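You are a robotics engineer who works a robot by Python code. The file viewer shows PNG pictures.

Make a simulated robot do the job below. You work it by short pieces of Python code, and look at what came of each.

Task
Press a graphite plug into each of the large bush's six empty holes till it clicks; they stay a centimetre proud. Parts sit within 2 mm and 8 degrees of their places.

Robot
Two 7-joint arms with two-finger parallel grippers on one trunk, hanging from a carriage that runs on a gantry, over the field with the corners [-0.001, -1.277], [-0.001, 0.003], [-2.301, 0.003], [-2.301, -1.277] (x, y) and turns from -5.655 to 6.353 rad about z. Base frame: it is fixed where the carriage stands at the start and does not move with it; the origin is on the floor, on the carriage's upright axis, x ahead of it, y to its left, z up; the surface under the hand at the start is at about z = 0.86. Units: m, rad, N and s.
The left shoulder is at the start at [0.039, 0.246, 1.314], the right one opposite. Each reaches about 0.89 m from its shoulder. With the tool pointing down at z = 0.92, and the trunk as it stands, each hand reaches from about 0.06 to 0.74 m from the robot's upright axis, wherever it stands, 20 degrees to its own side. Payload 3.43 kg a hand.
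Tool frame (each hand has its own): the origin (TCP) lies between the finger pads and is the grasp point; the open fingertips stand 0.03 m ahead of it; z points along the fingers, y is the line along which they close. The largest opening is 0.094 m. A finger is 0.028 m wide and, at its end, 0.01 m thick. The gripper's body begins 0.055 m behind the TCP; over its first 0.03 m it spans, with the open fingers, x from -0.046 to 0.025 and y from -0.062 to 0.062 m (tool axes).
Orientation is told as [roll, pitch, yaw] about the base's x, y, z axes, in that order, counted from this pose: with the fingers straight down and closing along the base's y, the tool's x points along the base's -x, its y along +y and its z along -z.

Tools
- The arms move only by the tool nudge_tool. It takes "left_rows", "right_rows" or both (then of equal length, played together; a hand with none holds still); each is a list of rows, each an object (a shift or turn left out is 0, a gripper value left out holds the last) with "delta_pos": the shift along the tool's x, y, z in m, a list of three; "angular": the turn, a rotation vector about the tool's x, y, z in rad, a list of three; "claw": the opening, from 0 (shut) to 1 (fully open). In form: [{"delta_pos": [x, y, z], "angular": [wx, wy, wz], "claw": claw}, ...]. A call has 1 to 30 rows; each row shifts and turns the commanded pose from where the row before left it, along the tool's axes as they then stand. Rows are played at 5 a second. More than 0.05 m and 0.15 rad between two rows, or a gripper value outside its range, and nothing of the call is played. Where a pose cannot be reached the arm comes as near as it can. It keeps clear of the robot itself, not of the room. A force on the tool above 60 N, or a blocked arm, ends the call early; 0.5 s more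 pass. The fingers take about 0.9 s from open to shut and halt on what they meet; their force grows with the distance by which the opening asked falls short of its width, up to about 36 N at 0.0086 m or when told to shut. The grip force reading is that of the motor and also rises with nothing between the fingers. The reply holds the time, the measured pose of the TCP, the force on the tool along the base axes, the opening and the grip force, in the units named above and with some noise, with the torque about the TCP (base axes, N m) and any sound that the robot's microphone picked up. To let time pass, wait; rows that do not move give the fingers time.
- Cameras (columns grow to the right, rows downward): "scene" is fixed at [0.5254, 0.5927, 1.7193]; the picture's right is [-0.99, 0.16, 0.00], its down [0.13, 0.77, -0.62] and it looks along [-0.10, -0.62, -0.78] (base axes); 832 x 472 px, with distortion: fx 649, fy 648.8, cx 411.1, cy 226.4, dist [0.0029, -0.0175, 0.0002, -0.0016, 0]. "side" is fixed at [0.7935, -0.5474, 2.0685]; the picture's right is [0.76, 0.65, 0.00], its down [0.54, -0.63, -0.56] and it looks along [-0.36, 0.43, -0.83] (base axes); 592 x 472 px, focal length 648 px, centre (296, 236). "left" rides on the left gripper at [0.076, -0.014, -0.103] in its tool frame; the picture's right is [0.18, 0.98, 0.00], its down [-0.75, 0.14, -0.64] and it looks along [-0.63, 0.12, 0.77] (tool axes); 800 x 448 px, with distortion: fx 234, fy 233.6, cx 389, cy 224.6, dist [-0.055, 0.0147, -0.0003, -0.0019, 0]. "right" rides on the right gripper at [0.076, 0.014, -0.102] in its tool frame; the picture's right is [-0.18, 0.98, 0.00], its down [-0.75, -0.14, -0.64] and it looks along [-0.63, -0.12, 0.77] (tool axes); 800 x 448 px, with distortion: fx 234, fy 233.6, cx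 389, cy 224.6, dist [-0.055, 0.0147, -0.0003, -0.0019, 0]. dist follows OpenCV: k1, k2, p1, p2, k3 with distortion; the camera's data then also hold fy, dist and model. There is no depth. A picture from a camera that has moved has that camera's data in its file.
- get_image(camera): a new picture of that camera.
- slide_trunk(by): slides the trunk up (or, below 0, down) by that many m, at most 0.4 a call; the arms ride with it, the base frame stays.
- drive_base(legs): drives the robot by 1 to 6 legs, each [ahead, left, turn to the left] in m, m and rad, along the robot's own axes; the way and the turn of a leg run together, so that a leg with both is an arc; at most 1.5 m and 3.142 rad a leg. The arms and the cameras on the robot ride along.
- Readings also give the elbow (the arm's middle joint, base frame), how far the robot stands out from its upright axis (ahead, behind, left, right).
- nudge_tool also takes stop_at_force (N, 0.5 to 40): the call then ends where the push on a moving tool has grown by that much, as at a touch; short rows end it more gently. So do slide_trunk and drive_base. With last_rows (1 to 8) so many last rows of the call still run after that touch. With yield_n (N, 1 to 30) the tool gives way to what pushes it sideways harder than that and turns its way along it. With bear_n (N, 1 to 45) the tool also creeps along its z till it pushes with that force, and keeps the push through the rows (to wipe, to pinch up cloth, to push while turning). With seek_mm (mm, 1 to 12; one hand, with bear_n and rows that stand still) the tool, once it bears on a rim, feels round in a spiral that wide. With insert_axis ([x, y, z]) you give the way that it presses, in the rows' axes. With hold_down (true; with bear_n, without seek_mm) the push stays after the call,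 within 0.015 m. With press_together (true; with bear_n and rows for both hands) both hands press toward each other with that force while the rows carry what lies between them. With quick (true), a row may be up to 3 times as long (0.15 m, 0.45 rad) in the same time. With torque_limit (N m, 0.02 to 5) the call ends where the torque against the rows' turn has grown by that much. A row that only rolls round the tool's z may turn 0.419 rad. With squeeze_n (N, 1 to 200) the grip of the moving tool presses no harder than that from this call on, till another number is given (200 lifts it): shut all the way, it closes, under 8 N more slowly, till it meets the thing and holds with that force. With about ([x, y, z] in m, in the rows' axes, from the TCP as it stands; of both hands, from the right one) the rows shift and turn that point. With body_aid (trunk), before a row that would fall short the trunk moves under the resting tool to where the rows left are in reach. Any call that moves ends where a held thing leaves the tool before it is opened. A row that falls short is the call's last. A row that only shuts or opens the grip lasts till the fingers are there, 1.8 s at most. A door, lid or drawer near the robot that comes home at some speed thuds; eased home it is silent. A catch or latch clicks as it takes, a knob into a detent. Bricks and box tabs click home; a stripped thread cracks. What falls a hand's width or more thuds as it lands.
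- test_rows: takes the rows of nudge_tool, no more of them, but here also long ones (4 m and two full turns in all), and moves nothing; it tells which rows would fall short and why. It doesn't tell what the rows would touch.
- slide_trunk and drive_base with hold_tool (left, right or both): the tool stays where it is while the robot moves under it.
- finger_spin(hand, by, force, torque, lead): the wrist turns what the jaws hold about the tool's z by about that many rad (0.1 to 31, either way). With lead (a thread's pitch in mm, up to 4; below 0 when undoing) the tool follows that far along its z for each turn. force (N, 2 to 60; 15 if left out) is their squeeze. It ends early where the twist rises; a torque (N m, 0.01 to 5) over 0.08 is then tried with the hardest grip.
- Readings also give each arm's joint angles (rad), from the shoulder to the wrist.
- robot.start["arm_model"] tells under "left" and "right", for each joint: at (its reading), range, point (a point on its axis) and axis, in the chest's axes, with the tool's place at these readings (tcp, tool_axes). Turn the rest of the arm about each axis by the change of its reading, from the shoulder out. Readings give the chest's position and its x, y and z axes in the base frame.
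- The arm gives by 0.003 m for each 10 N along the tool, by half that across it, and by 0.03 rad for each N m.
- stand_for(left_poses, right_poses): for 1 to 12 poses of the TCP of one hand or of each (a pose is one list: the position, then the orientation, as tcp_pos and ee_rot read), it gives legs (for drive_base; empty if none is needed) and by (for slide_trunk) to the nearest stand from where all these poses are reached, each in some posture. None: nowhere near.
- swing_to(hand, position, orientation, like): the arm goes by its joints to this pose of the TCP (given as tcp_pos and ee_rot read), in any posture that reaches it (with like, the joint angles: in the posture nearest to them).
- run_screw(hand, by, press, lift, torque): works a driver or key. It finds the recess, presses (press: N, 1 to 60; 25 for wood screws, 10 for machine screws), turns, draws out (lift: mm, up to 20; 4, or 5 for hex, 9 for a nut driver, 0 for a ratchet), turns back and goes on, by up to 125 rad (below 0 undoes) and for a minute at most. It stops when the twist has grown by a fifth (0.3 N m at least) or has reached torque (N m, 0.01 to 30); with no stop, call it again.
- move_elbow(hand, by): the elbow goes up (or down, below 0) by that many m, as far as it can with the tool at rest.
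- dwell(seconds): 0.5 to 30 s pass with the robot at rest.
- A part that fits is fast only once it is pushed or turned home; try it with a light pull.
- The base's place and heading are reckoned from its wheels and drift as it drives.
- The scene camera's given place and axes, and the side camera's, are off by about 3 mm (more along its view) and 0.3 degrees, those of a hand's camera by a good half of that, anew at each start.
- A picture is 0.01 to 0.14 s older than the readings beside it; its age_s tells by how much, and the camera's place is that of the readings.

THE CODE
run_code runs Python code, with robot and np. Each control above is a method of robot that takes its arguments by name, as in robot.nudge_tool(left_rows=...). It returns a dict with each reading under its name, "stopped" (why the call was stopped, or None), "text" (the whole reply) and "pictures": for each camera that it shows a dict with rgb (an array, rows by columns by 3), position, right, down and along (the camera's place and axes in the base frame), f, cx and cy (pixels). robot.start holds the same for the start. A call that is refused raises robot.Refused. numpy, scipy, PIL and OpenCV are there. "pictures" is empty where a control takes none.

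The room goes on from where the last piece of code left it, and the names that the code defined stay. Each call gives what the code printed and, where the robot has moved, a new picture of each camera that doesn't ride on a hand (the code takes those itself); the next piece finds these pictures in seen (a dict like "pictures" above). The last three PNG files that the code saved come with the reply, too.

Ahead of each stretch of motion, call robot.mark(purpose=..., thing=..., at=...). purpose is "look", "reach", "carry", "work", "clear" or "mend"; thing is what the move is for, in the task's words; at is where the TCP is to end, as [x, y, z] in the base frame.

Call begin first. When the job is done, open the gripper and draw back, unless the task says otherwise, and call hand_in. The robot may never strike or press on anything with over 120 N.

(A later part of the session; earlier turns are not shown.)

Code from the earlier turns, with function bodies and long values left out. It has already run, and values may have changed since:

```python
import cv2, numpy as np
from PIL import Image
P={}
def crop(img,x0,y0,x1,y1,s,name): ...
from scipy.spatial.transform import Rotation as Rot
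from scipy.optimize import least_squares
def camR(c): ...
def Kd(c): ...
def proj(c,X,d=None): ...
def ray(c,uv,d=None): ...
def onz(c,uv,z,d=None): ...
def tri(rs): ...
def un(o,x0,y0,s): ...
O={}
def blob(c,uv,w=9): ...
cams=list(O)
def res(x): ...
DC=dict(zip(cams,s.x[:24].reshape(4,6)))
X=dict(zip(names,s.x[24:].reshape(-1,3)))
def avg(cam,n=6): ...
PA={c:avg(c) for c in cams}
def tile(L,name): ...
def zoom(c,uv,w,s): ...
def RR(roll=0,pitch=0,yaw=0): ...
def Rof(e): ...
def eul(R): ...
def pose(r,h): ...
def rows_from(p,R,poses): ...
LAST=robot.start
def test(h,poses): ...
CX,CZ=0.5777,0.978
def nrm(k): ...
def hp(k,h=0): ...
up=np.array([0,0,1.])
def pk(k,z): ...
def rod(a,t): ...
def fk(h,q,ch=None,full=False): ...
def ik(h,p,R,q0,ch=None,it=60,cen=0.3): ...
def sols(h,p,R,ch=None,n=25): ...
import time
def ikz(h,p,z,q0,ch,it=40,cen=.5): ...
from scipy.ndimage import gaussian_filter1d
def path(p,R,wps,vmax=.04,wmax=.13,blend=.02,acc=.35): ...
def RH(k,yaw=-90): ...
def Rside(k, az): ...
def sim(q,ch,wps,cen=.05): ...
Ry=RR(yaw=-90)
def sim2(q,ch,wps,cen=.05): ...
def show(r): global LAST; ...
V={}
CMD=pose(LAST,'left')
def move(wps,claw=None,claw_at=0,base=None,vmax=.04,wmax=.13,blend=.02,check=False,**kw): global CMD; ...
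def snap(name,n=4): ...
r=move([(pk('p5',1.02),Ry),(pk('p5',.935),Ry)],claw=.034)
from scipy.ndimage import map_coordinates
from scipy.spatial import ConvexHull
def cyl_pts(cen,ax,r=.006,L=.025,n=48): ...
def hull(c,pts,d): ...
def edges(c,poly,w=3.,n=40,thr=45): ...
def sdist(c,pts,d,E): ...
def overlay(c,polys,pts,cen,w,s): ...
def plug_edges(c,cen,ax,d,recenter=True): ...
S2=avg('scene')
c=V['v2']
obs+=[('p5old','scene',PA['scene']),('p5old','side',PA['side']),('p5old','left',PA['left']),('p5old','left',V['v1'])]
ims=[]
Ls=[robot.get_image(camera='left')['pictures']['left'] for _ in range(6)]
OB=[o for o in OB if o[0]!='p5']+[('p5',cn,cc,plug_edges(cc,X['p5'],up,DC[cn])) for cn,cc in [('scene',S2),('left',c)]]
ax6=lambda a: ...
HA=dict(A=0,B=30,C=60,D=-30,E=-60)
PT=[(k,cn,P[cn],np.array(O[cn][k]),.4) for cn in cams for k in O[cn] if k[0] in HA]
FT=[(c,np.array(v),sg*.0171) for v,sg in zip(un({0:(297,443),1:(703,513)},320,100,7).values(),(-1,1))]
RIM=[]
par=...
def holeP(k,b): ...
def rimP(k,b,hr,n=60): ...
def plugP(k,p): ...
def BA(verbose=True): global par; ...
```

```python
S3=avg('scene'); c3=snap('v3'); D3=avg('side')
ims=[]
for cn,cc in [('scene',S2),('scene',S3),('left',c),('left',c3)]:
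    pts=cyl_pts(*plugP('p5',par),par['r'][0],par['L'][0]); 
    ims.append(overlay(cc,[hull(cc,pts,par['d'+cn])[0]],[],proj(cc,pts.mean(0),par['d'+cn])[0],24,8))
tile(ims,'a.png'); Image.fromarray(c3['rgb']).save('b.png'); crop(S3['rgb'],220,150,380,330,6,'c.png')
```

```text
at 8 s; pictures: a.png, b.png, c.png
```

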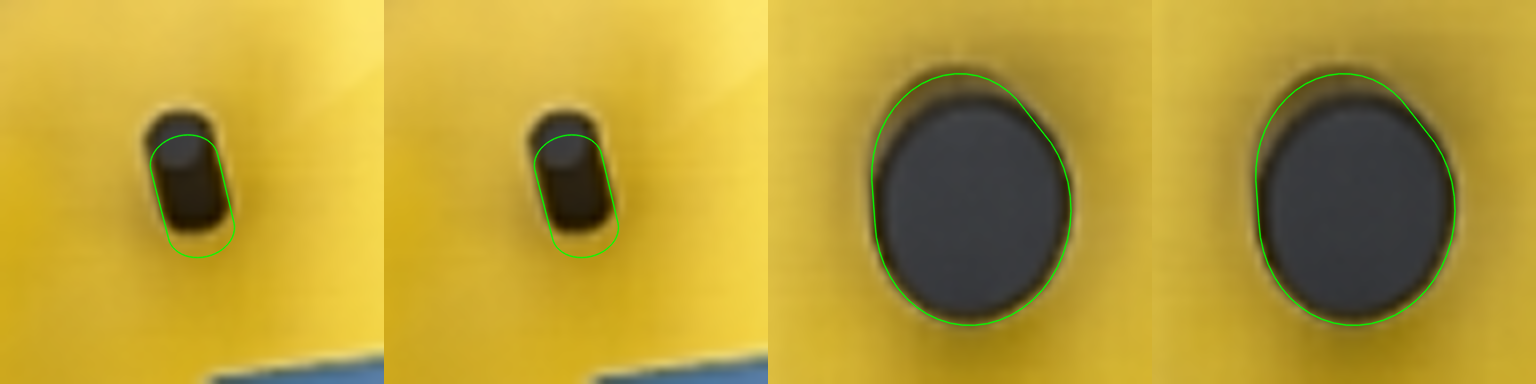

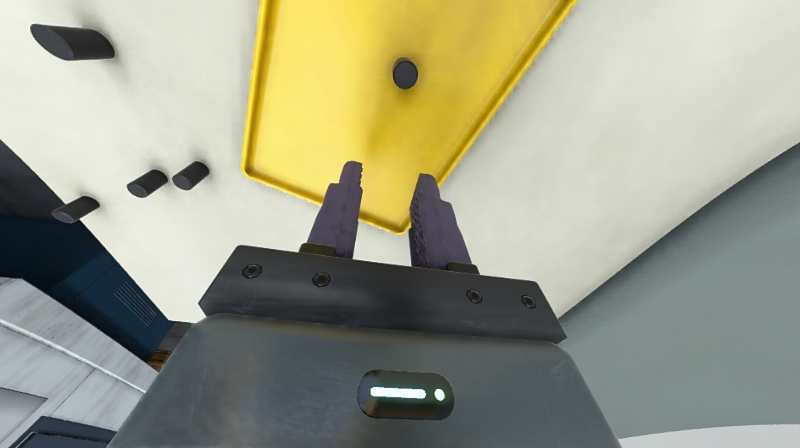

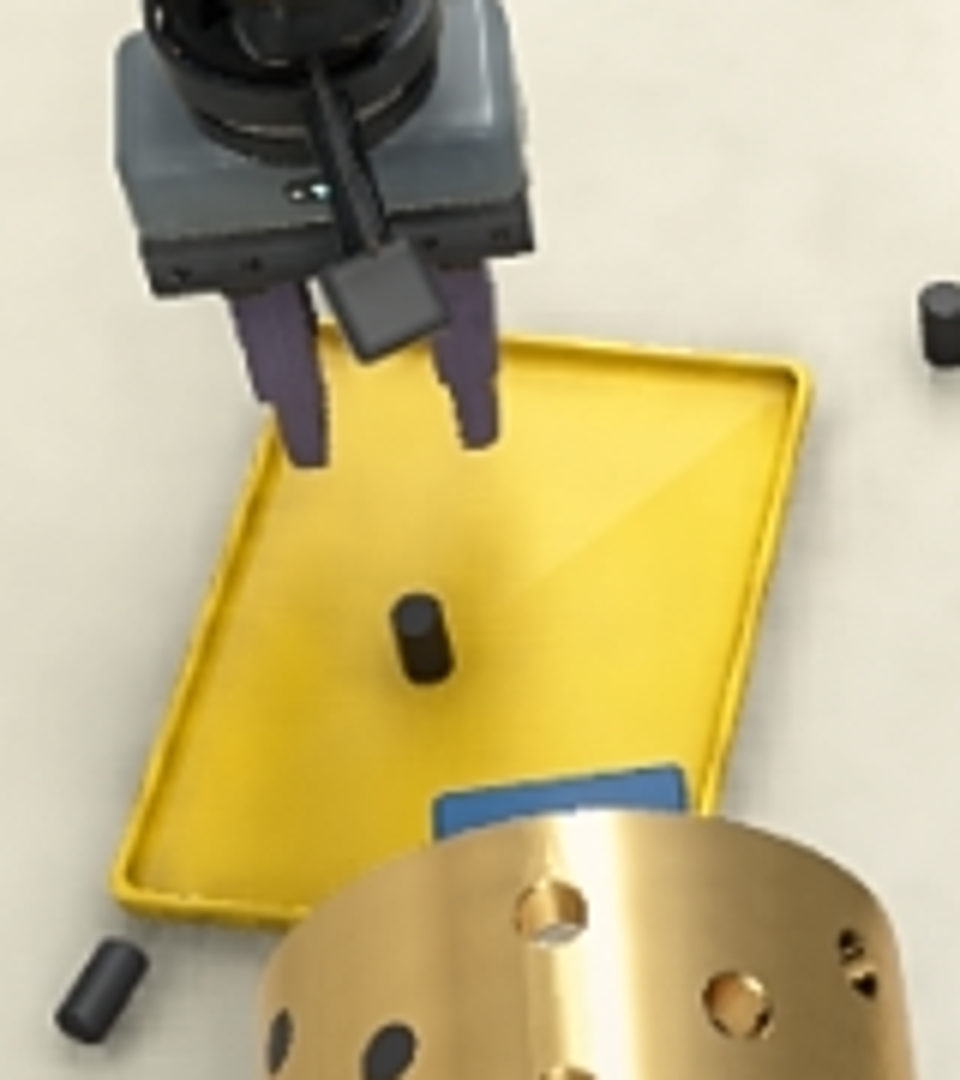

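```python
print(S3['age_s'],c3['age_s'])
r=show(robot.dwell(seconds=1.0))
S3=avg('scene'); c3=snap('v3')
ims=[]
for cn,cc in [('scene',S2),('scene',S3),('left',c),('left',c3)]:
    pts=cyl_pts(*plugP('p5',par),par['r'][0],par['L'][0]); 
    ims.append(overlay(cc,[hull(cc,pts,par['d'+cn])[0]],[],proj(cc,pts.mean(0),par['d'+cn])[0],32,6))
tile(ims,'a.png'); Image.fromarray(c3['rgb']).save('b.png')
```

```text
0.092 0.041
t 9.4 stop None p [0.6231, -0.0963, 0.9363] e [  0.    -0.17 -89.84] F [-0.6, 1.2, 0.6] T [-0.03, -0.02, -0.05] w 0.0342 0.0 q [1.285, 0.508, -2.161, 0.997, -0.813, 0.147, 1.319]
at 9 s; pictures: scene, side, a.png, b.png
```

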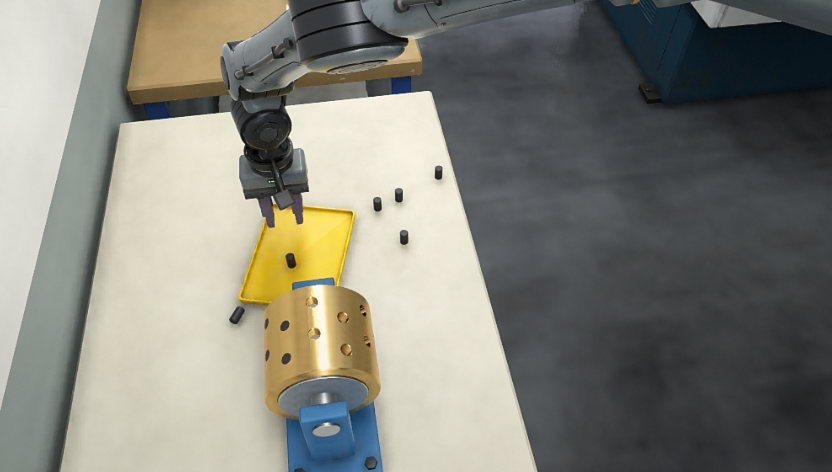

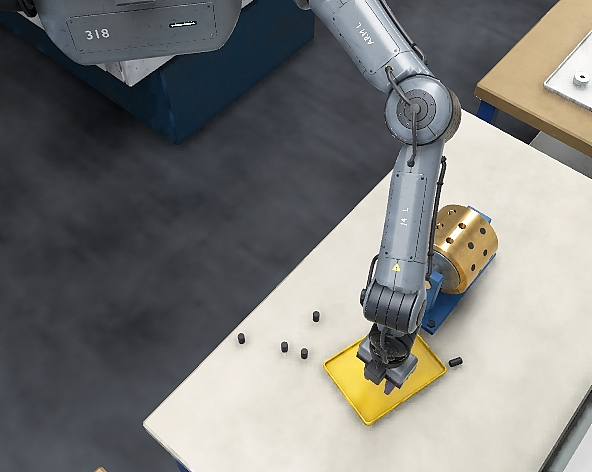

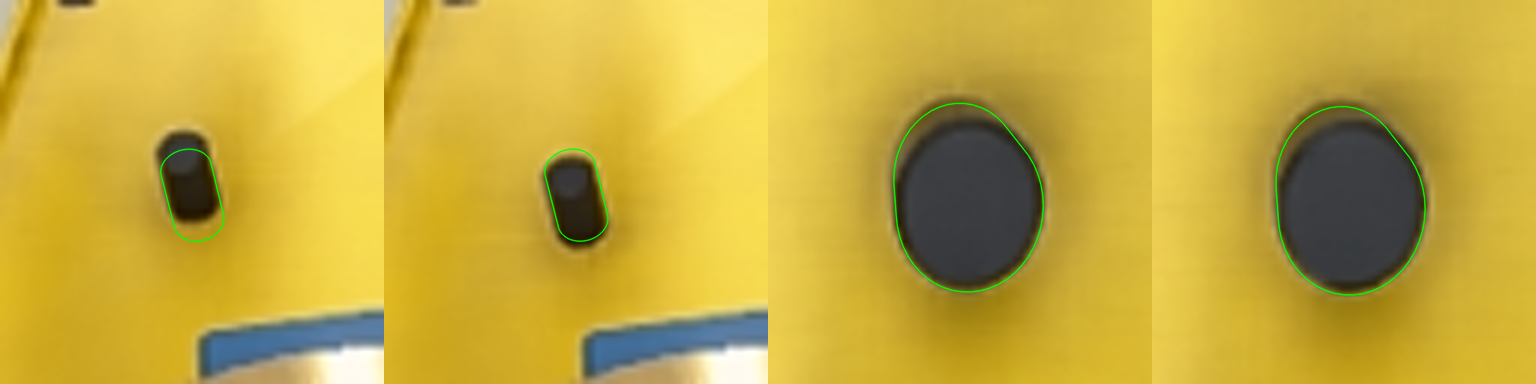

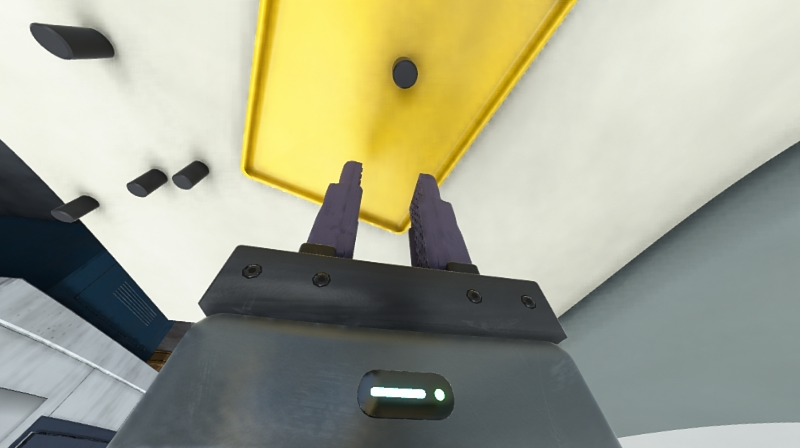

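```python
for cc in [c,c3]:
    p,R=cc['tcp']; print(cc['position'],R.T@(cc['position']-p),R.T@cc['along'])
def edges(c,poly,w=3.,n=40,thr=45,chan=None):
    im=c['rgb'].astype(float); g=im[:,:,:2].mean(2) if chan is None else chan(im)
    Pp=np.vstack([poly,poly[:1]]); s=np.r_[0,np.cumsum(np.linalg.norm(np.diff(Pp,axis=0),axis=1))]
    f=lambda t:np.array([np.interp(t%s[-1],s,Pp[:,0]),np.interp(t%s[-1],s,Pp[:,1])]); E=[]; ts=np.arange(-w,w+.01,.1)
    for t in np.linspace(0,s[-1],n,endpoint=False):
        p=f(t); d=f(t+.7)-f(t-.7); nn=np.array([d[1],-d[0]]); nn/=np.linalg.norm(nn)
        if nn@(p-poly.mean(0))<0: nn=-nn
        q=p+np.outer(ts,nn); v=map_coordinates(g,[q[:,1],q[:,0]],order=1); gr=gaussian_filter1d(v,5,order=1,mode='nearest'); i=gr.argmax()
        if 2<i<len(ts)-3 and v[min(i+12,len(ts)-1)]-v[max(i-12,0)]>thr: E.append(q[i])
    return np.array(E)
def plug_edges(c,cen,ax,d,chan=None,thr=45):
    poly=hull(c,cyl_pts(cen,ax,par['r'][0],par['L'][0]),d)[0]
    for it in range(3):
        E=edges(c,poly,w=4 if it==0 else 2.5,chan=chan,thr=thr); eq=ConvexHull(poly).equations
        if len(E)<5: return E
        sh=least_squares(lambda s:((E-s)@eq[:,:2].T+eq[:,2]).max(1),[0,0],loss='soft_l1',f_scale=.5).x; poly=poly+sh
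    return E
sat=lambda im:255*(im[:,:,0]-im[:,:,2])/(im[:,:,0]+im[:,:,2]+60)
RAW={}
def vcam(cc,e):
    o=dict(cc); o['position']=cc['position']+e[:3]; Rm=Rot.from_rotvec(e[3:]).as_matrix()
    for k in ['right','down','along']: o[k]=Rm@cc[k]
    return o
def BA(verbose=True):
    global par
    for o in OB+PT+RIM:
        if o[1] in('left','right') and 'id' in o[2]: par.setdefault('e'+o[2]['id'],np.zeros(6))
    ks=list(par); ix=np.cumsum([0]+[len(par[k]) for k in ks]); unp=lambda x:{k:x[ix[i]:ix[i+1]] for i,k in enumerate(ks)}
    B=[]
    def cv(cc,p): return vcam(cc,p['e'+cc['id']]) if 'id' in cc else cc
    dep=lambda cn,cc:['d'+cn]+(['e'+cc['id']] if 'id' in cc else [])
    for k,cn,cc,E in OB:
        if len(E)>=5: B.append((k+cn,dep(cn,cc)+[k,'zt','L','r','tray','a6','bias'],lambda p,k=k,cn=cn,cc=cc,E=E:(sdist(cv(cc,p),cyl_pts(*plugP(k,p),p['r'][0],p['L'][0]),p['d'+cn],E)-p['bias'][cams.index(cn)])/.3/np.sqrt(len(E)/5)))
    for k,cn,cc,uv,sg in PT: B.append((k+cn,dep(cn,cc)+['bush'],lambda p,k=k,cn=cn,cc=cc,uv=uv,sg=sg:(proj(cv(cc,p),holeP(k,p['bush'])[0],p['d'+cn])[0]-uv)/sg))
    for k,cn,cc,E in RIM:
        if len(E)>=5: B.append(('rim'+k+cn,dep(cn,cc)+['bush','hr','r'],lambda p,k=k,cn=cn,cc=cc,E=E:sdist(cv(cc,p),rimP(k,p['bush'],p['hr'][0] if k[0] in 'ABC' else p['hr'][1]),p['d'+cn],E)/.3/np.sqrt(len(E)/5)))
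    for cc,uv,y in FT: B.append(('ft',['dleft','fx'],lambda p,cc=cc,uv=uv,y=y:(proj(TC,[p['fx'][0],y,.03],p['dleft'])[0]-uv)/.4))
    for i,cn in enumerate(cams): B.append(('pr',['d'+cn],lambda p,i=i,cn=cn:p['d'+cn]/((1 if i<2 else .55)*np.array([.002,.002,.004,.004,.004,.004]))))
    for k in ks:
        if k[0]=='e': B.append(('pr'+k,[k],lambda p,k=k:p[k]/np.array([.0007]*3+[.0015]*3)))
    B.append(('pr',['fx','hr','bias','zt'],lambda p:np.r_[(p['fx']-.012)/.002,(p['hr']-.007)/.001,p['bias']/.3,(p['zt']-.86)/.003]))
    def f(x): p=unp(x); return np.concatenate([b[2](p) for b in B])
    def jac(x):
        p=unp(x); Js=[]
        for nm,dp,fn in B:
            r0=fn(p); J=np.zeros((len(r0),len(x)))
            for k in dp:
                for j in range(len(p[k])):
                    q=dict(p); q[k]=p[k].copy(); q[k][j]+=1e-6; J[:,ix[ks.index(k)]+j]=(fn(q)-r0)/1e-6
            Js.append(J)
        return np.vstack(Js)
    s=least_squares(f,np.concatenate([np.array(par[k],float) for k in ks]),jac=jac,loss='soft_l1',x_scale='jac',max_nfev=10)
    par=unp(s.x); sd=unp(np.sqrt(np.diag(np.linalg.pinv(s.jac.T@s.jac))))
    if verbose:
        print([(b[0],round(float(np.linalg.norm(b[2](par))),1)) for b in B if np.linalg.norm(b[2](par))>2.5])
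        for k in ks: print(k,par[k],'+-',sd[k])
p,R=c3['tcp']; TC=dict(c3); TC.update(position=R.T@(c3['position']-p),right=R.T@c3['right'],down=R.T@c3['down'],along=R.T@c3['along'])
P['left']['id']=PA['left']['id']='l0'; P['right']['id']=PA['right']['id']='r0'; V['v1']['id']='v1'; c['id']='v2'; c3['id']='v3'
par['hr']=np.array([.007,.007]); par['p5']=np.array([.6199,-.0345])
OB=[o for o in OB if o[0]!='p5']
OB=[(k,cn,cc,plug_edges(cc,*plugP(k,par),par['d'+cn])) for k,cn,cc,E in OB]
OB.append(('p5','scene',S3,plug_edges(S3,*plugP('p5',par),par['dscene'])))
OB.append(('p5','left',c3,plug_edges(c3,*plugP('p5',par),par['dleft'],chan=lambda im:np.minimum(im[:,:,0],140),thr=30)))
for k in ['p1','p2','p3','p4']: OB.append((k,'left',c3,plug_edges(c3,*plugP(k,par),par['dleft'])))
t0=time.time(); BA(); print(time.time()-t0)
def cv(cc): return vcam(cc,par['e'+cc['id']]) if 'id' in cc and 'e'+cc['id'] in par else cc
def ov(o,w=44,s=4):
    k,cn,cc,E=o; pts=cyl_pts(*plugP(k,par),par['r'][0],par['L'][0]); return overlay(cc,[hull(cv(cc),pts,par['d'+cn])[0]],E,proj(cv(cc),pts.mean(0),par['d'+cn])[0],w,s)
tile([ov(o) for o in OB[-5:] if o[0]!='p1'],'a.png')
```

```text
[ 0.6065 -0.0199  1.0368] [ 0.0752 -0.0148 -0.1021] [-0.6305  0.1166  0.7674]
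[ 0.6066 -0.02    1.0371] [ 0.076  -0.0163 -0.101 ] [-0.6308  0.1159  0.7672]
[('p5left', 4.4), ('ft', 8.0), ('ft', 3.4), ('pr', 2.5)]
zt [0.8578] +- [0.0019]
L [0.0233] +- [0.0002]
r [0.0068] +- [0.0001]
tray [0.0043] +- [0.0005]
a6 [1.0584] +- [0.0225]
bush [0.5791 0.1927 0.9763 0.0005 0.0042 0.0697 0.0221] +- [0.0008 0.0008 0.0017 0.0029 0.0043 0.0002 0.0001]
fx [0.014] +- [0.001]
hr [0.007 0.007] +- [0.001 0.001]
bias [-0.0488 -0.0372  0.017  -0.0996] +- [0.0628 0.0631 0.083  0.0749]
dscene [-0.0002  0.0029 -0.0012  0.0012 -0.0009  0.0012] +- [0.0013 0.0022 0.0021 0.002  0.0013 0.0019]
dside [ 0.0007  0.0001 -0.0009 -0.0006  0.0007 -0.0007] +- [0.0019 0.0019 0.0024 0.0016 0.0016 0.0016]
dleft [ 0.0022 -0.0011  0.0023  0.0004 -0.0003 -0.0012] +- [0.0008 0.0011 0.0015 0.0014 0.0015 0.0015]
dright [ 0.0006  0.0001  0.0022 -0.0003  0.      0.0024] +- [0.0011 0.001  0.0017 0.0019 0.0018 0.0021]
p1 [ 0.3502 -0.1916] +- [0.0009 0.0009]
p2 [ 0.4286 -0.1495] +- [0.0008 0.0008]
p3 [ 0.468 -0.135] +- [0.0008 0.0008]
p4 [ 0.4339 -0.0565] +- [0.0008 0.0008]
p5 [ 0.6203 -0.0359] +- [0.0008 0.0008]
p5old [ 0.6241 -0.096 ] +- [0.0009 0.0008]
p6 [0.7067 0.0468] +- [0.0009 0.0009]
ev2 [ 0.      0.0001  0.     -0.      0.0002 -0.0002] +- [0.0005 0.0005 0.0005 0.0013 0.0013 0.0012]
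er0 [ 0.0001  0.0001 -0.      0.0001 -0.     -0.0003] +- [0.0007 0.0007 0.0007 0.0014 0.0014 0.0014]
el0 [-0.0001 -0.0005 -0.0001 -0.0001  0.0001  0.0005] +- [0.0006 0.0008 0.0007 0.0013 0.0013 0.0013]
ev1 [-0.0001 -0.0004 -0.0001 -0.0009  0.0002  0.    ] +- [0.0006 0.0007 0.0007 0.0014 0.0012 0.0014]
ev3 [-0.      0.0001  0.0001  0.0001  0.0003  0.0002] +- [0.0005 0.0005 0.0005 0.0012 0.0013 0.0011]
1.6187562942504883
at 9 s; pictures: a.png
```

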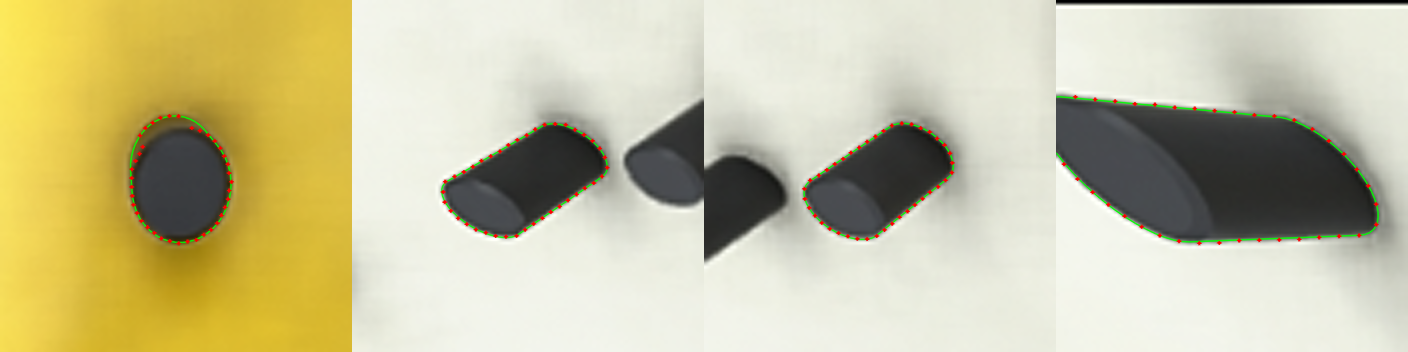

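```python
print([onz(P['side'],v,1.0,par['dside']) for v in un(dict(enumerate([(806,284),(891,342),(872,365),(784,306)])),220,190,4).values()])
MOUNT=[]
def logmount(cc,p,R): MOUNT.append((R.T@(cc['position']-p),R.T@camR(cc)))
logmount(P['left'],*pose(robot.start,'left')); logmount(V['v1'],np.array([0.6047,-0.2144,1.3215]),Rof([0.001,-0.003,-0.692])); logmount(c,*c['tcp']); logmount(c3,*c3['tcp'])
def setmount():
    global MP,MR
    MP=np.mean([m[0] for m in MOUNT],0); MR=Rot.from_matrix([m[1] for m in MOUNT]).mean().as_matrix()
    TC.update(position=MP,right=MR[:,0],down=MR[:,1],along=MR[:,2])
setmount()
def tcp_of(cc): R=camR(cc)@MR.T; return cc['position']-R@MP,R
def snap(name):
    cc=robot.get_image(camera='left')['pictures']['left']; cc['id']=name; V[name]=cc; logmount(cc,*pose(LAST,'left'))
    p,R=tcp_of(cc); print('   tcp by cam',p,np.degrees(eul(R)),'cmd err mm',(p-CMD[0])*1e3); return cc
print(MP,tcp_of(c3),CMD[0])
CMD=tcp_of(c3)
def pk(k,z): return np.r_[par[k][:2],z]
robot.mark(purpose='reach',thing='graphite plug in the tray',at=[0.620,-0.036,0.909])
r=move([(pk('p5',.932)-[0,.015,0],Ry),(pk('p5',.922),Ry)],blend=.008,vmax=.025)
c=snap('v4'); Image.fromarray(c['rgb']).save('a.png')
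o=('p5','left',c,plug_edges(c,*plugP('p5',par),par['dleft'])); tile([ov(o,60,8)],'b.png')
```

```text
[array([0.5535, 0.1151, 1.    ]), array([0.6029, 0.1142, 1.    ]), array([0.6029, 0.0977, 1.    ]), array([0.5525, 0.0979, 1.    ])]
[ 0.0764 -0.0146 -0.1024] (array([ 0.6214, -0.0967,  0.935 ]), array([[-0.0028,  1.    , -0.0004],
       [ 1.    ,  0.0028, -0.0034],
       [-0.0034, -0.0004, -1.    ]])) [ 0.6226 -0.0974  0.935 ]
t 10.8 stop None p [0.6223, -0.0367, 0.9209] e [  0.11   0.23 -90.36] F [0.4, -0.3, 1.2] T [-0.02, 0.03, -0.02] w 0.0342 0.1 q [1.265, 0.641, -2.169, 1.105, -0.764, 0.091, 1.269]
   err mm [ 2.0312 -0.7629 -1.1   ] deg [ 0.2288 -0.1153 -0.3557] []
   tcp by cam [ 0.622  -0.0369  0.9232] [  0.0765   0.2079 -90.3154] cmd err mm [ 1.7431 -0.9583  1.1697]
at 11 s; pictures: scene, side, a.png, b.png
```

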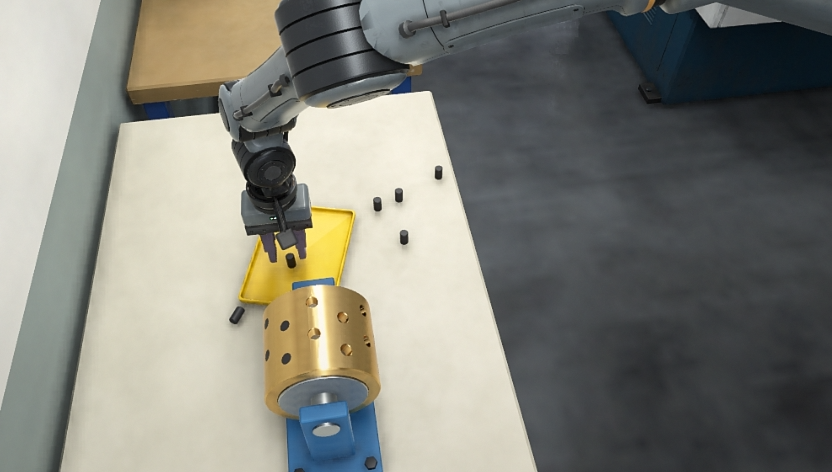

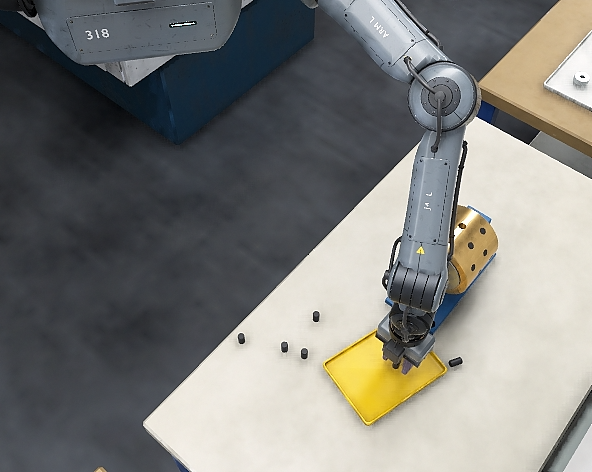

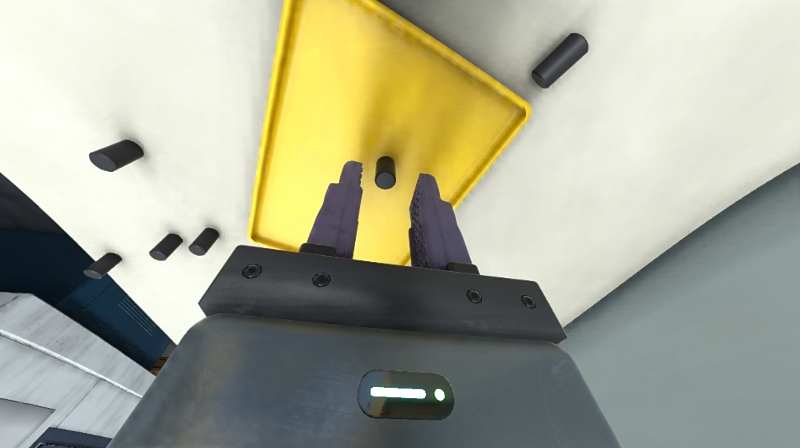

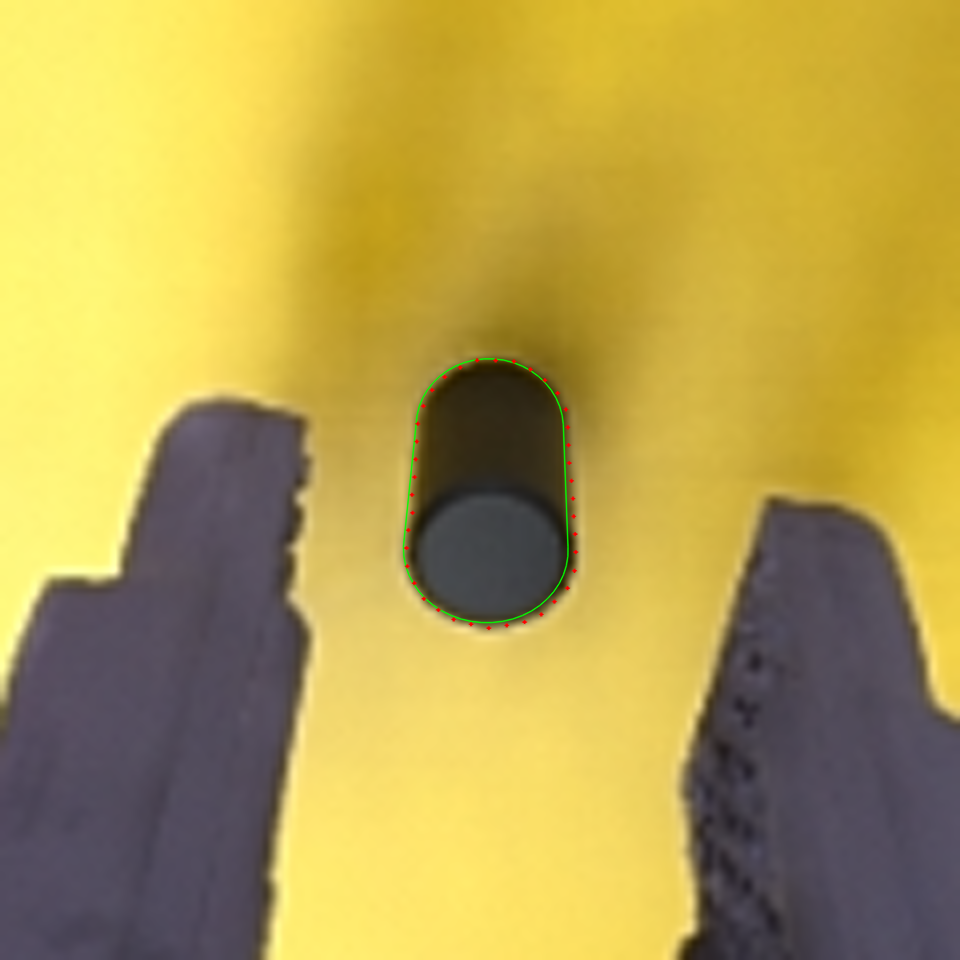

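```python
def setmount():
    global MP,MR
    MP=np.array([.076,-.0141,-.1025]); MR=Rot.from_matrix([m[1] for m in MOUNT]).mean().as_matrix()
    TC.update(position=MP,right=MR[:,0],down=MR[:,1],along=MR[:,2])
setmount(); TC.pop('id',None)
def cyl_pts(cen,ax,r=.007,L=.024,n=48,ch=.0008):
    ax=ax/np.linalg.norm(ax); a=np.cross(ax,[.3,.5,.1]); a/=np.linalg.norm(a); b=np.cross(ax,a); t=np.linspace(0,2*np.pi,n,endpoint=False)
    ring=(np.outer(np.cos(t),a)+np.outer(np.sin(t),b)); return np.vstack([cen+rr*ring+sg*ax*l for sg in (-1,1) for rr,l in [(r,L/2-ch),(r-ch,L/2)]])
for k in ['p1','p2','p3','p4','p5','p6']: OB.append((k,'left',c,plug_edges(c,*plugP(k,par),par['dleft'])))
OB=[o for o in OB if not(o[0]=='p5' and o[2] is c3)]
BA(); tile([ov(o,40,5) for o in OB[-3:]],'a.png')
S=avg('scene',1); p,R=tcp_of(c)
tips=[p+np.array([[x,s*y,z] for x in(-.014,.014) for y in(.0171,.0271) for z in (.03,.005)])@R.T for s in(-1,1)]
tile([overlay(S,[hull(S,t,par['dscene'])[0] for t in tips],[],np.array([288,252]),32,10),overlay(c,[hull(c,t,par['dleft'])[0] for t in tips],[],np.array([388,190]),64,5)],'b.png')
```

```text
[('ft', 6.7)]
zt [0.8578] +- [0.0017]
L [0.0243] +- [0.0002]
r [0.0068] +- [0.0001]
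tray [0.0042] +- [0.0005]
a6 [1.0525] +- [0.0127]
bush [0.5791 0.1926 0.9764 0.0006 0.004  0.0697 0.0221] +- [0.0006 0.0007 0.0016 0.0029 0.0043 0.0002 0.0001]
fx [0.0129] +- [0.0009]
hr [0.007 0.007] +- [0.001 0.001]
bias [-0.0321 -0.0358  0.0538 -0.1066] +- [0.0623 0.0628 0.0807 0.0745]
dscene [-0.0002  0.0028 -0.0017  0.0013 -0.0009  0.001 ] +- [0.0013 0.0021 0.0021 0.002  0.0013 0.0018]
dside [ 0.0007  0.0001 -0.0009 -0.0005  0.0007 -0.0005] +- [0.002  0.0018 0.0024 0.0016 0.0016 0.0015]
dleft [ 0.002  -0.0011  0.0023  0.0003 -0.0004 -0.0013] +- [0.0004 0.001  0.0014 0.0013 0.0014 0.0014]
dright [ 0.0006  0.0001  0.0022 -0.0003  0.      0.0024] +- [0.0011 0.001  0.0017 0.0018 0.0018 0.0021]
p1 [ 0.3502 -0.1915] +- [0.0008 0.0009]
p2 [ 0.4286 -0.1495] +- [0.0006 0.0008]
p3 [ 0.468 -0.135] +- [0.0006 0.0008]
p4 [ 0.4339 -0.0565] +- [0.0006 0.0008]
p5 [ 0.6205 -0.0355] +- [0.0005 0.0008]
p5old [ 0.6241 -0.0961] +- [0.0006 0.0008]
p6 [0.7068 0.0468] +- [0.0006 0.0008]
ev2 [-0.      0.0001  0.0003 -0.0003  0.0006 -0.0001] +- [0.0005 0.0004 0.0005 0.0012 0.0014 0.0011]
er0 [ 0.0001  0.0001 -0.0001  0.0002 -0.0001 -0.0004] +- [0.0007 0.0007 0.0007 0.0014 0.0014 0.0015]
el0 [-0.0001 -0.0004 -0.      0.      0.0001  0.0005] +- [0.0006 0.0007 0.0006 0.0012 0.0013 0.0013]
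ev1 [-0.     -0.0003  0.0001 -0.0007  0.0001  0.    ] +- [0.0006 0.0007 0.0007 0.0013 0.0012 0.0013]
ev3 [-0.      0.0001  0.0003 -0.0002  0.0007  0.0002] +- [0.0005 0.0004 0.0006 0.0012 0.0015 0.0011]
ev4 [-0.0001 -0.     -0.001   0.0006 -0.0005 -0.0001] +- [0.0005 0.0004 0.0006 0.0013 0.0013 0.001 ]
at 11 s; pictures: a.png, b.png
```

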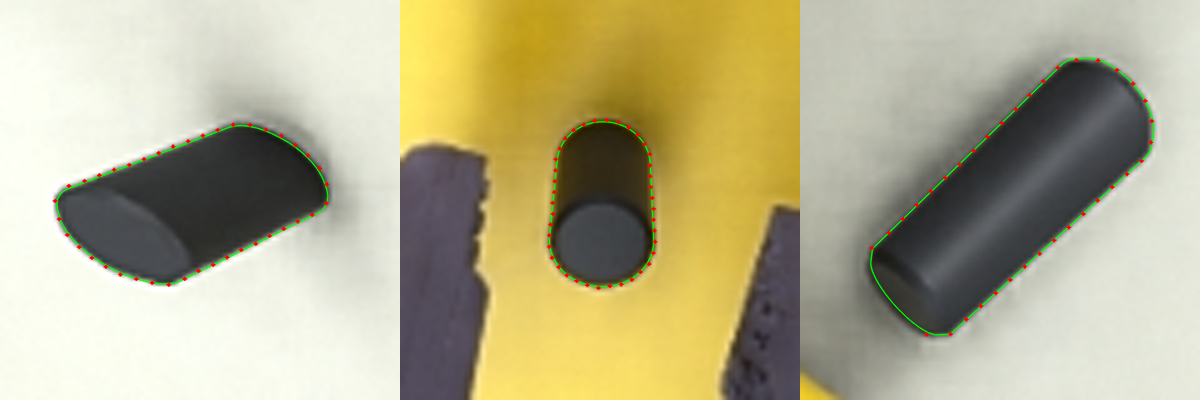

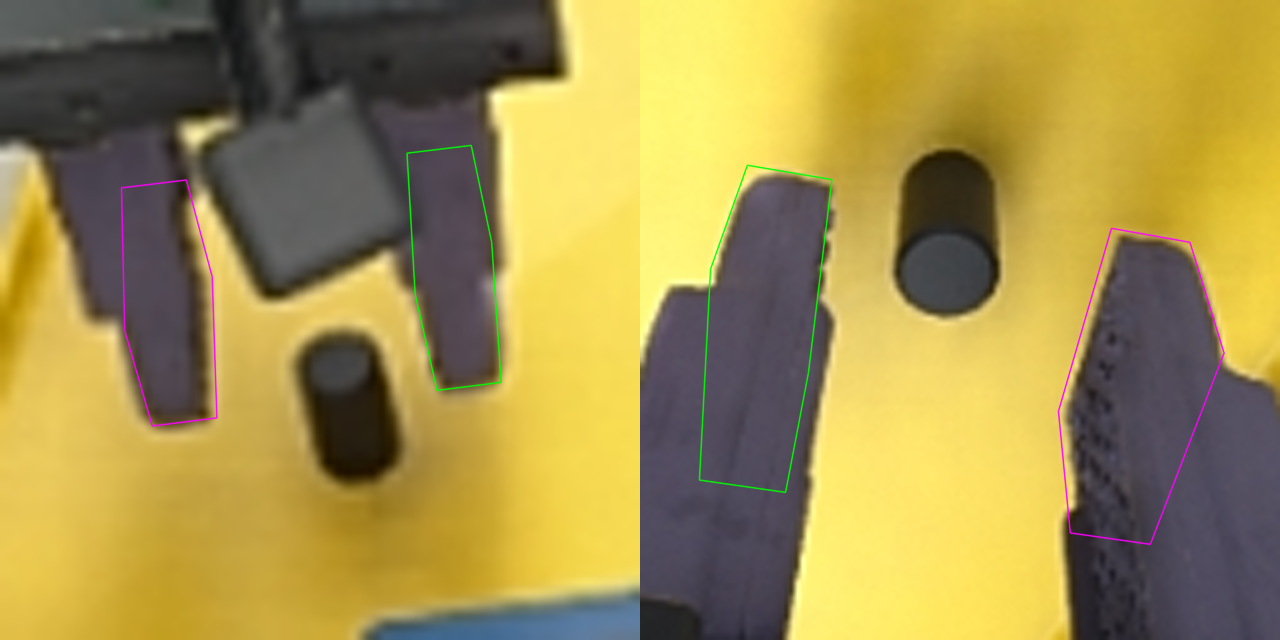

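```python
FT=[(cc,uv,np.sign(y)*.0179) for cc,uv,y in FT]
p,R=tcp_of(cv(c)); print(p)
CMD=(p,R)
r=move([(pk('p5',.9093),Ry)],vmax=.015)
def grip(w,**kw):
    r=robot.nudge_tool(left_rows=[{'claw':w/0.094}],**kw); return show(r)
r=grip(0)
c=snap('g5'); crop(c['rgb'],330,110,450,230,8,'a.png'); print(r['text'])
```

```text
[ 0.6215 -0.0365  0.922 ]
t 11.9 stop None p [0.6209, -0.0369, 0.9098] e [  0.06  -0.29 -89.95] F [0.9, 0.1, -0.8] T [0.0, 0.04, 0.01] w 0.0342 0.1 q [1.234, 0.63, -2.162, 1.073, -0.742, 0.094, 1.267]
   err mm [ 0.4393 -1.3876  0.5   ] deg [-0.2865 -0.0574  0.0458] []
t 12.8 stop None p [0.6211, -0.0368, 0.9093] e [  0.06  -0.29 -89.95] F [-0.5, -0.6, 0.5] T [0.03, -0.01, 0.01] w 0.0124 36.1 q [1.234, 0.63, -2.162, 1.072, -0.74, 0.096, 1.267]
   tcp by cam [ 0.6193 -0.0357  0.9088] [  0.0943  -0.2257 -89.8083] cmd err mm [-1.1364 -0.1424 -0.4765]
clock: 12.8
left_tcp_pos: [0.6211, -0.0368, 0.9093]
left_ee_rot: [0.001, -0.005, -1.57]
left_ft_force: [-0.5, -0.6, 0.5]
left_mean force: [-0.16, 0.07, 0.04]
left_wrist_torque: [0.03, -0.01, 0.01]
left_grip_width: 0.0124
left_grasp_force: 36.1
left_joint angles: [1.234, 0.63, -2.162, 1.072, -0.74, 0.096, 1.267]
left_elbow: [0.5062, 0.1322, 1.3818]
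right_tcp_pos: [0.1393, -0.4409, 1.4994]
right_ee_rot: [-0.001, 0.0, -0.694]
right_ft_force: [0.2, -0.6, 1.3]
right_mean force: [-0.03, 0.01, -0.09]
right_wrist_torque: [-0.02, 0.01, 0.0]
right_grip_width: 0.0943
right_grasp_force: 0.0
right_joint angles: [-0.248, 2.534, 0.709, 2.035, -1.237, 0.911, 2.684]
right_elbow: [-0.1674, -0.4123, 1.7691]
left joints allow a turn about the tool's z of: [4.538, -6.283]
trunk travel left (down, up): [-0.647, 0.134]
robot x, y, heading: [-0.0022, 0.0026, -0.693]
stands out: [0.553, 0.094, 0.504, 0.504]
chest position: [-0.0009, -0.0, 1.4937]
chest axes: [[0.7687, -0.6396, 0.0], [0.6396, 0.7687, 0.0], [0.0, 0.0, 1.0]]
at 13 s; pictures: scene, side, a.png
```

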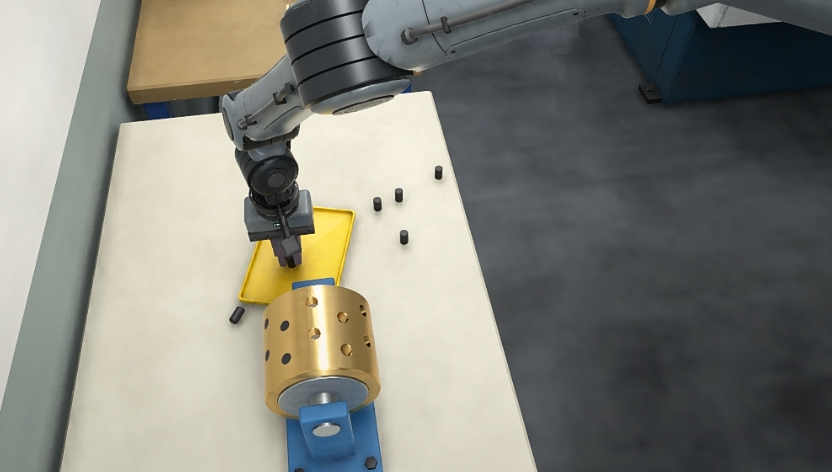

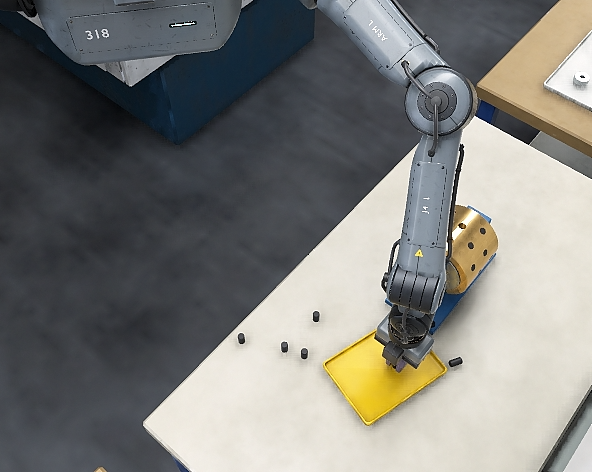

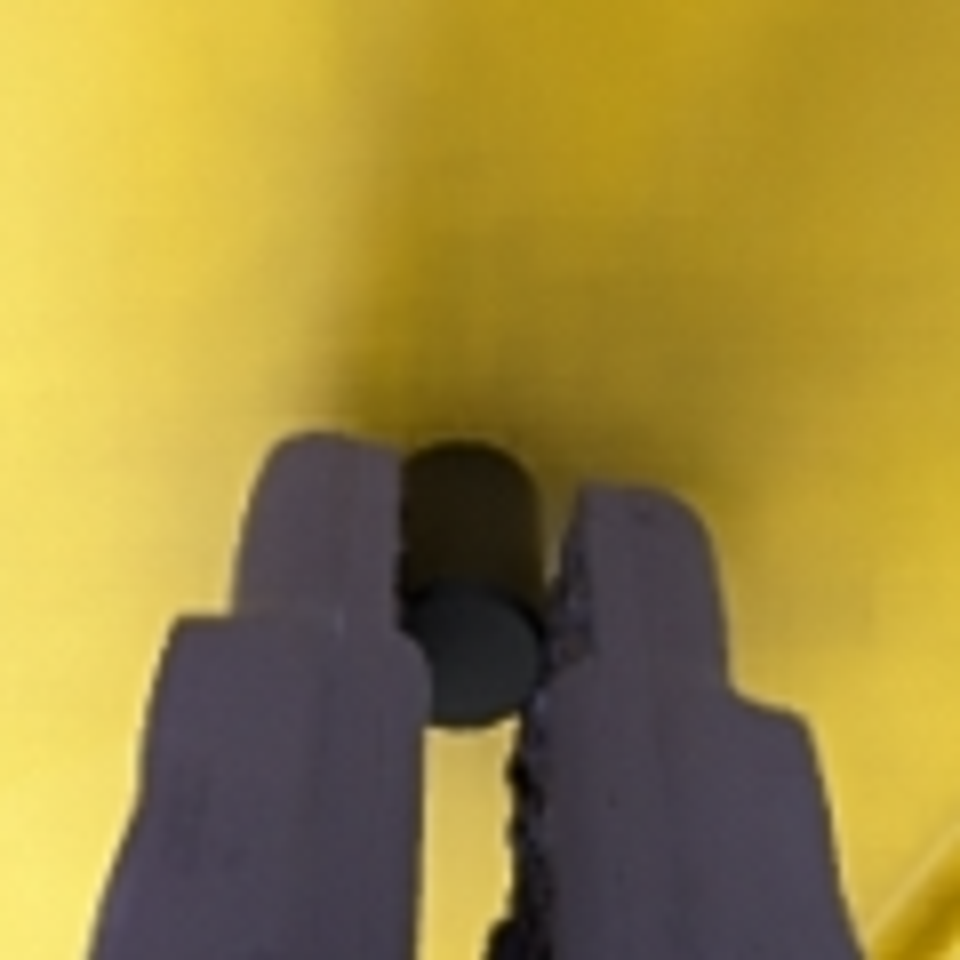

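```python
def hp(k,h=0): p,n,_=holeP(k,par['bush']); return p+h*n
def nrm(k): return holeP(k,par['bush'])[1]
TIP=.0468
robot.mark(purpose='carry',thing='graphite plug',at=list(map(float,hp('A1',TIP+.015))))
r=move([(pk('p5',1.0),Ry),([.595,.07,1.125],Ry),(hp('A1',TIP+.03),Ry),(hp('A1',TIP+.015),Ry)],check=True)
c=snap('h1'); Image.fromarray(c['rgb']).save('a.png')
HK=['A1','A2','B1','B2','D1','D2']
tile([overlay(c,[proj(c,rimP(k,par['bush'],.007),par['dleft']) for k in HK],[],np.array([395,140]),105,5)],'b.png')
```

```text
t 15.6 stop None p [0.5809, 0.1609, 1.1086] e [  0.06  -0.29 -89.95] F [0.0, 1.0, 0.0] T [0.0, 0.0, 0.01] w 0.0124 35.9 q [1.712, 1.489, -2.114, 1.885, -1.18, -0.108, 1.066]
   err mm [2.2823 1.3509 0.6769] deg [-0.2865 -0.0574  0.0458] []
   tcp by cam [0.5813 0.1609 1.109 ] [  0.0873  -0.2676 -89.8061] cmd err mm [2.6972 1.3217 1.0546]
at 16 s; pictures: scene, side, a.png, b.png
```

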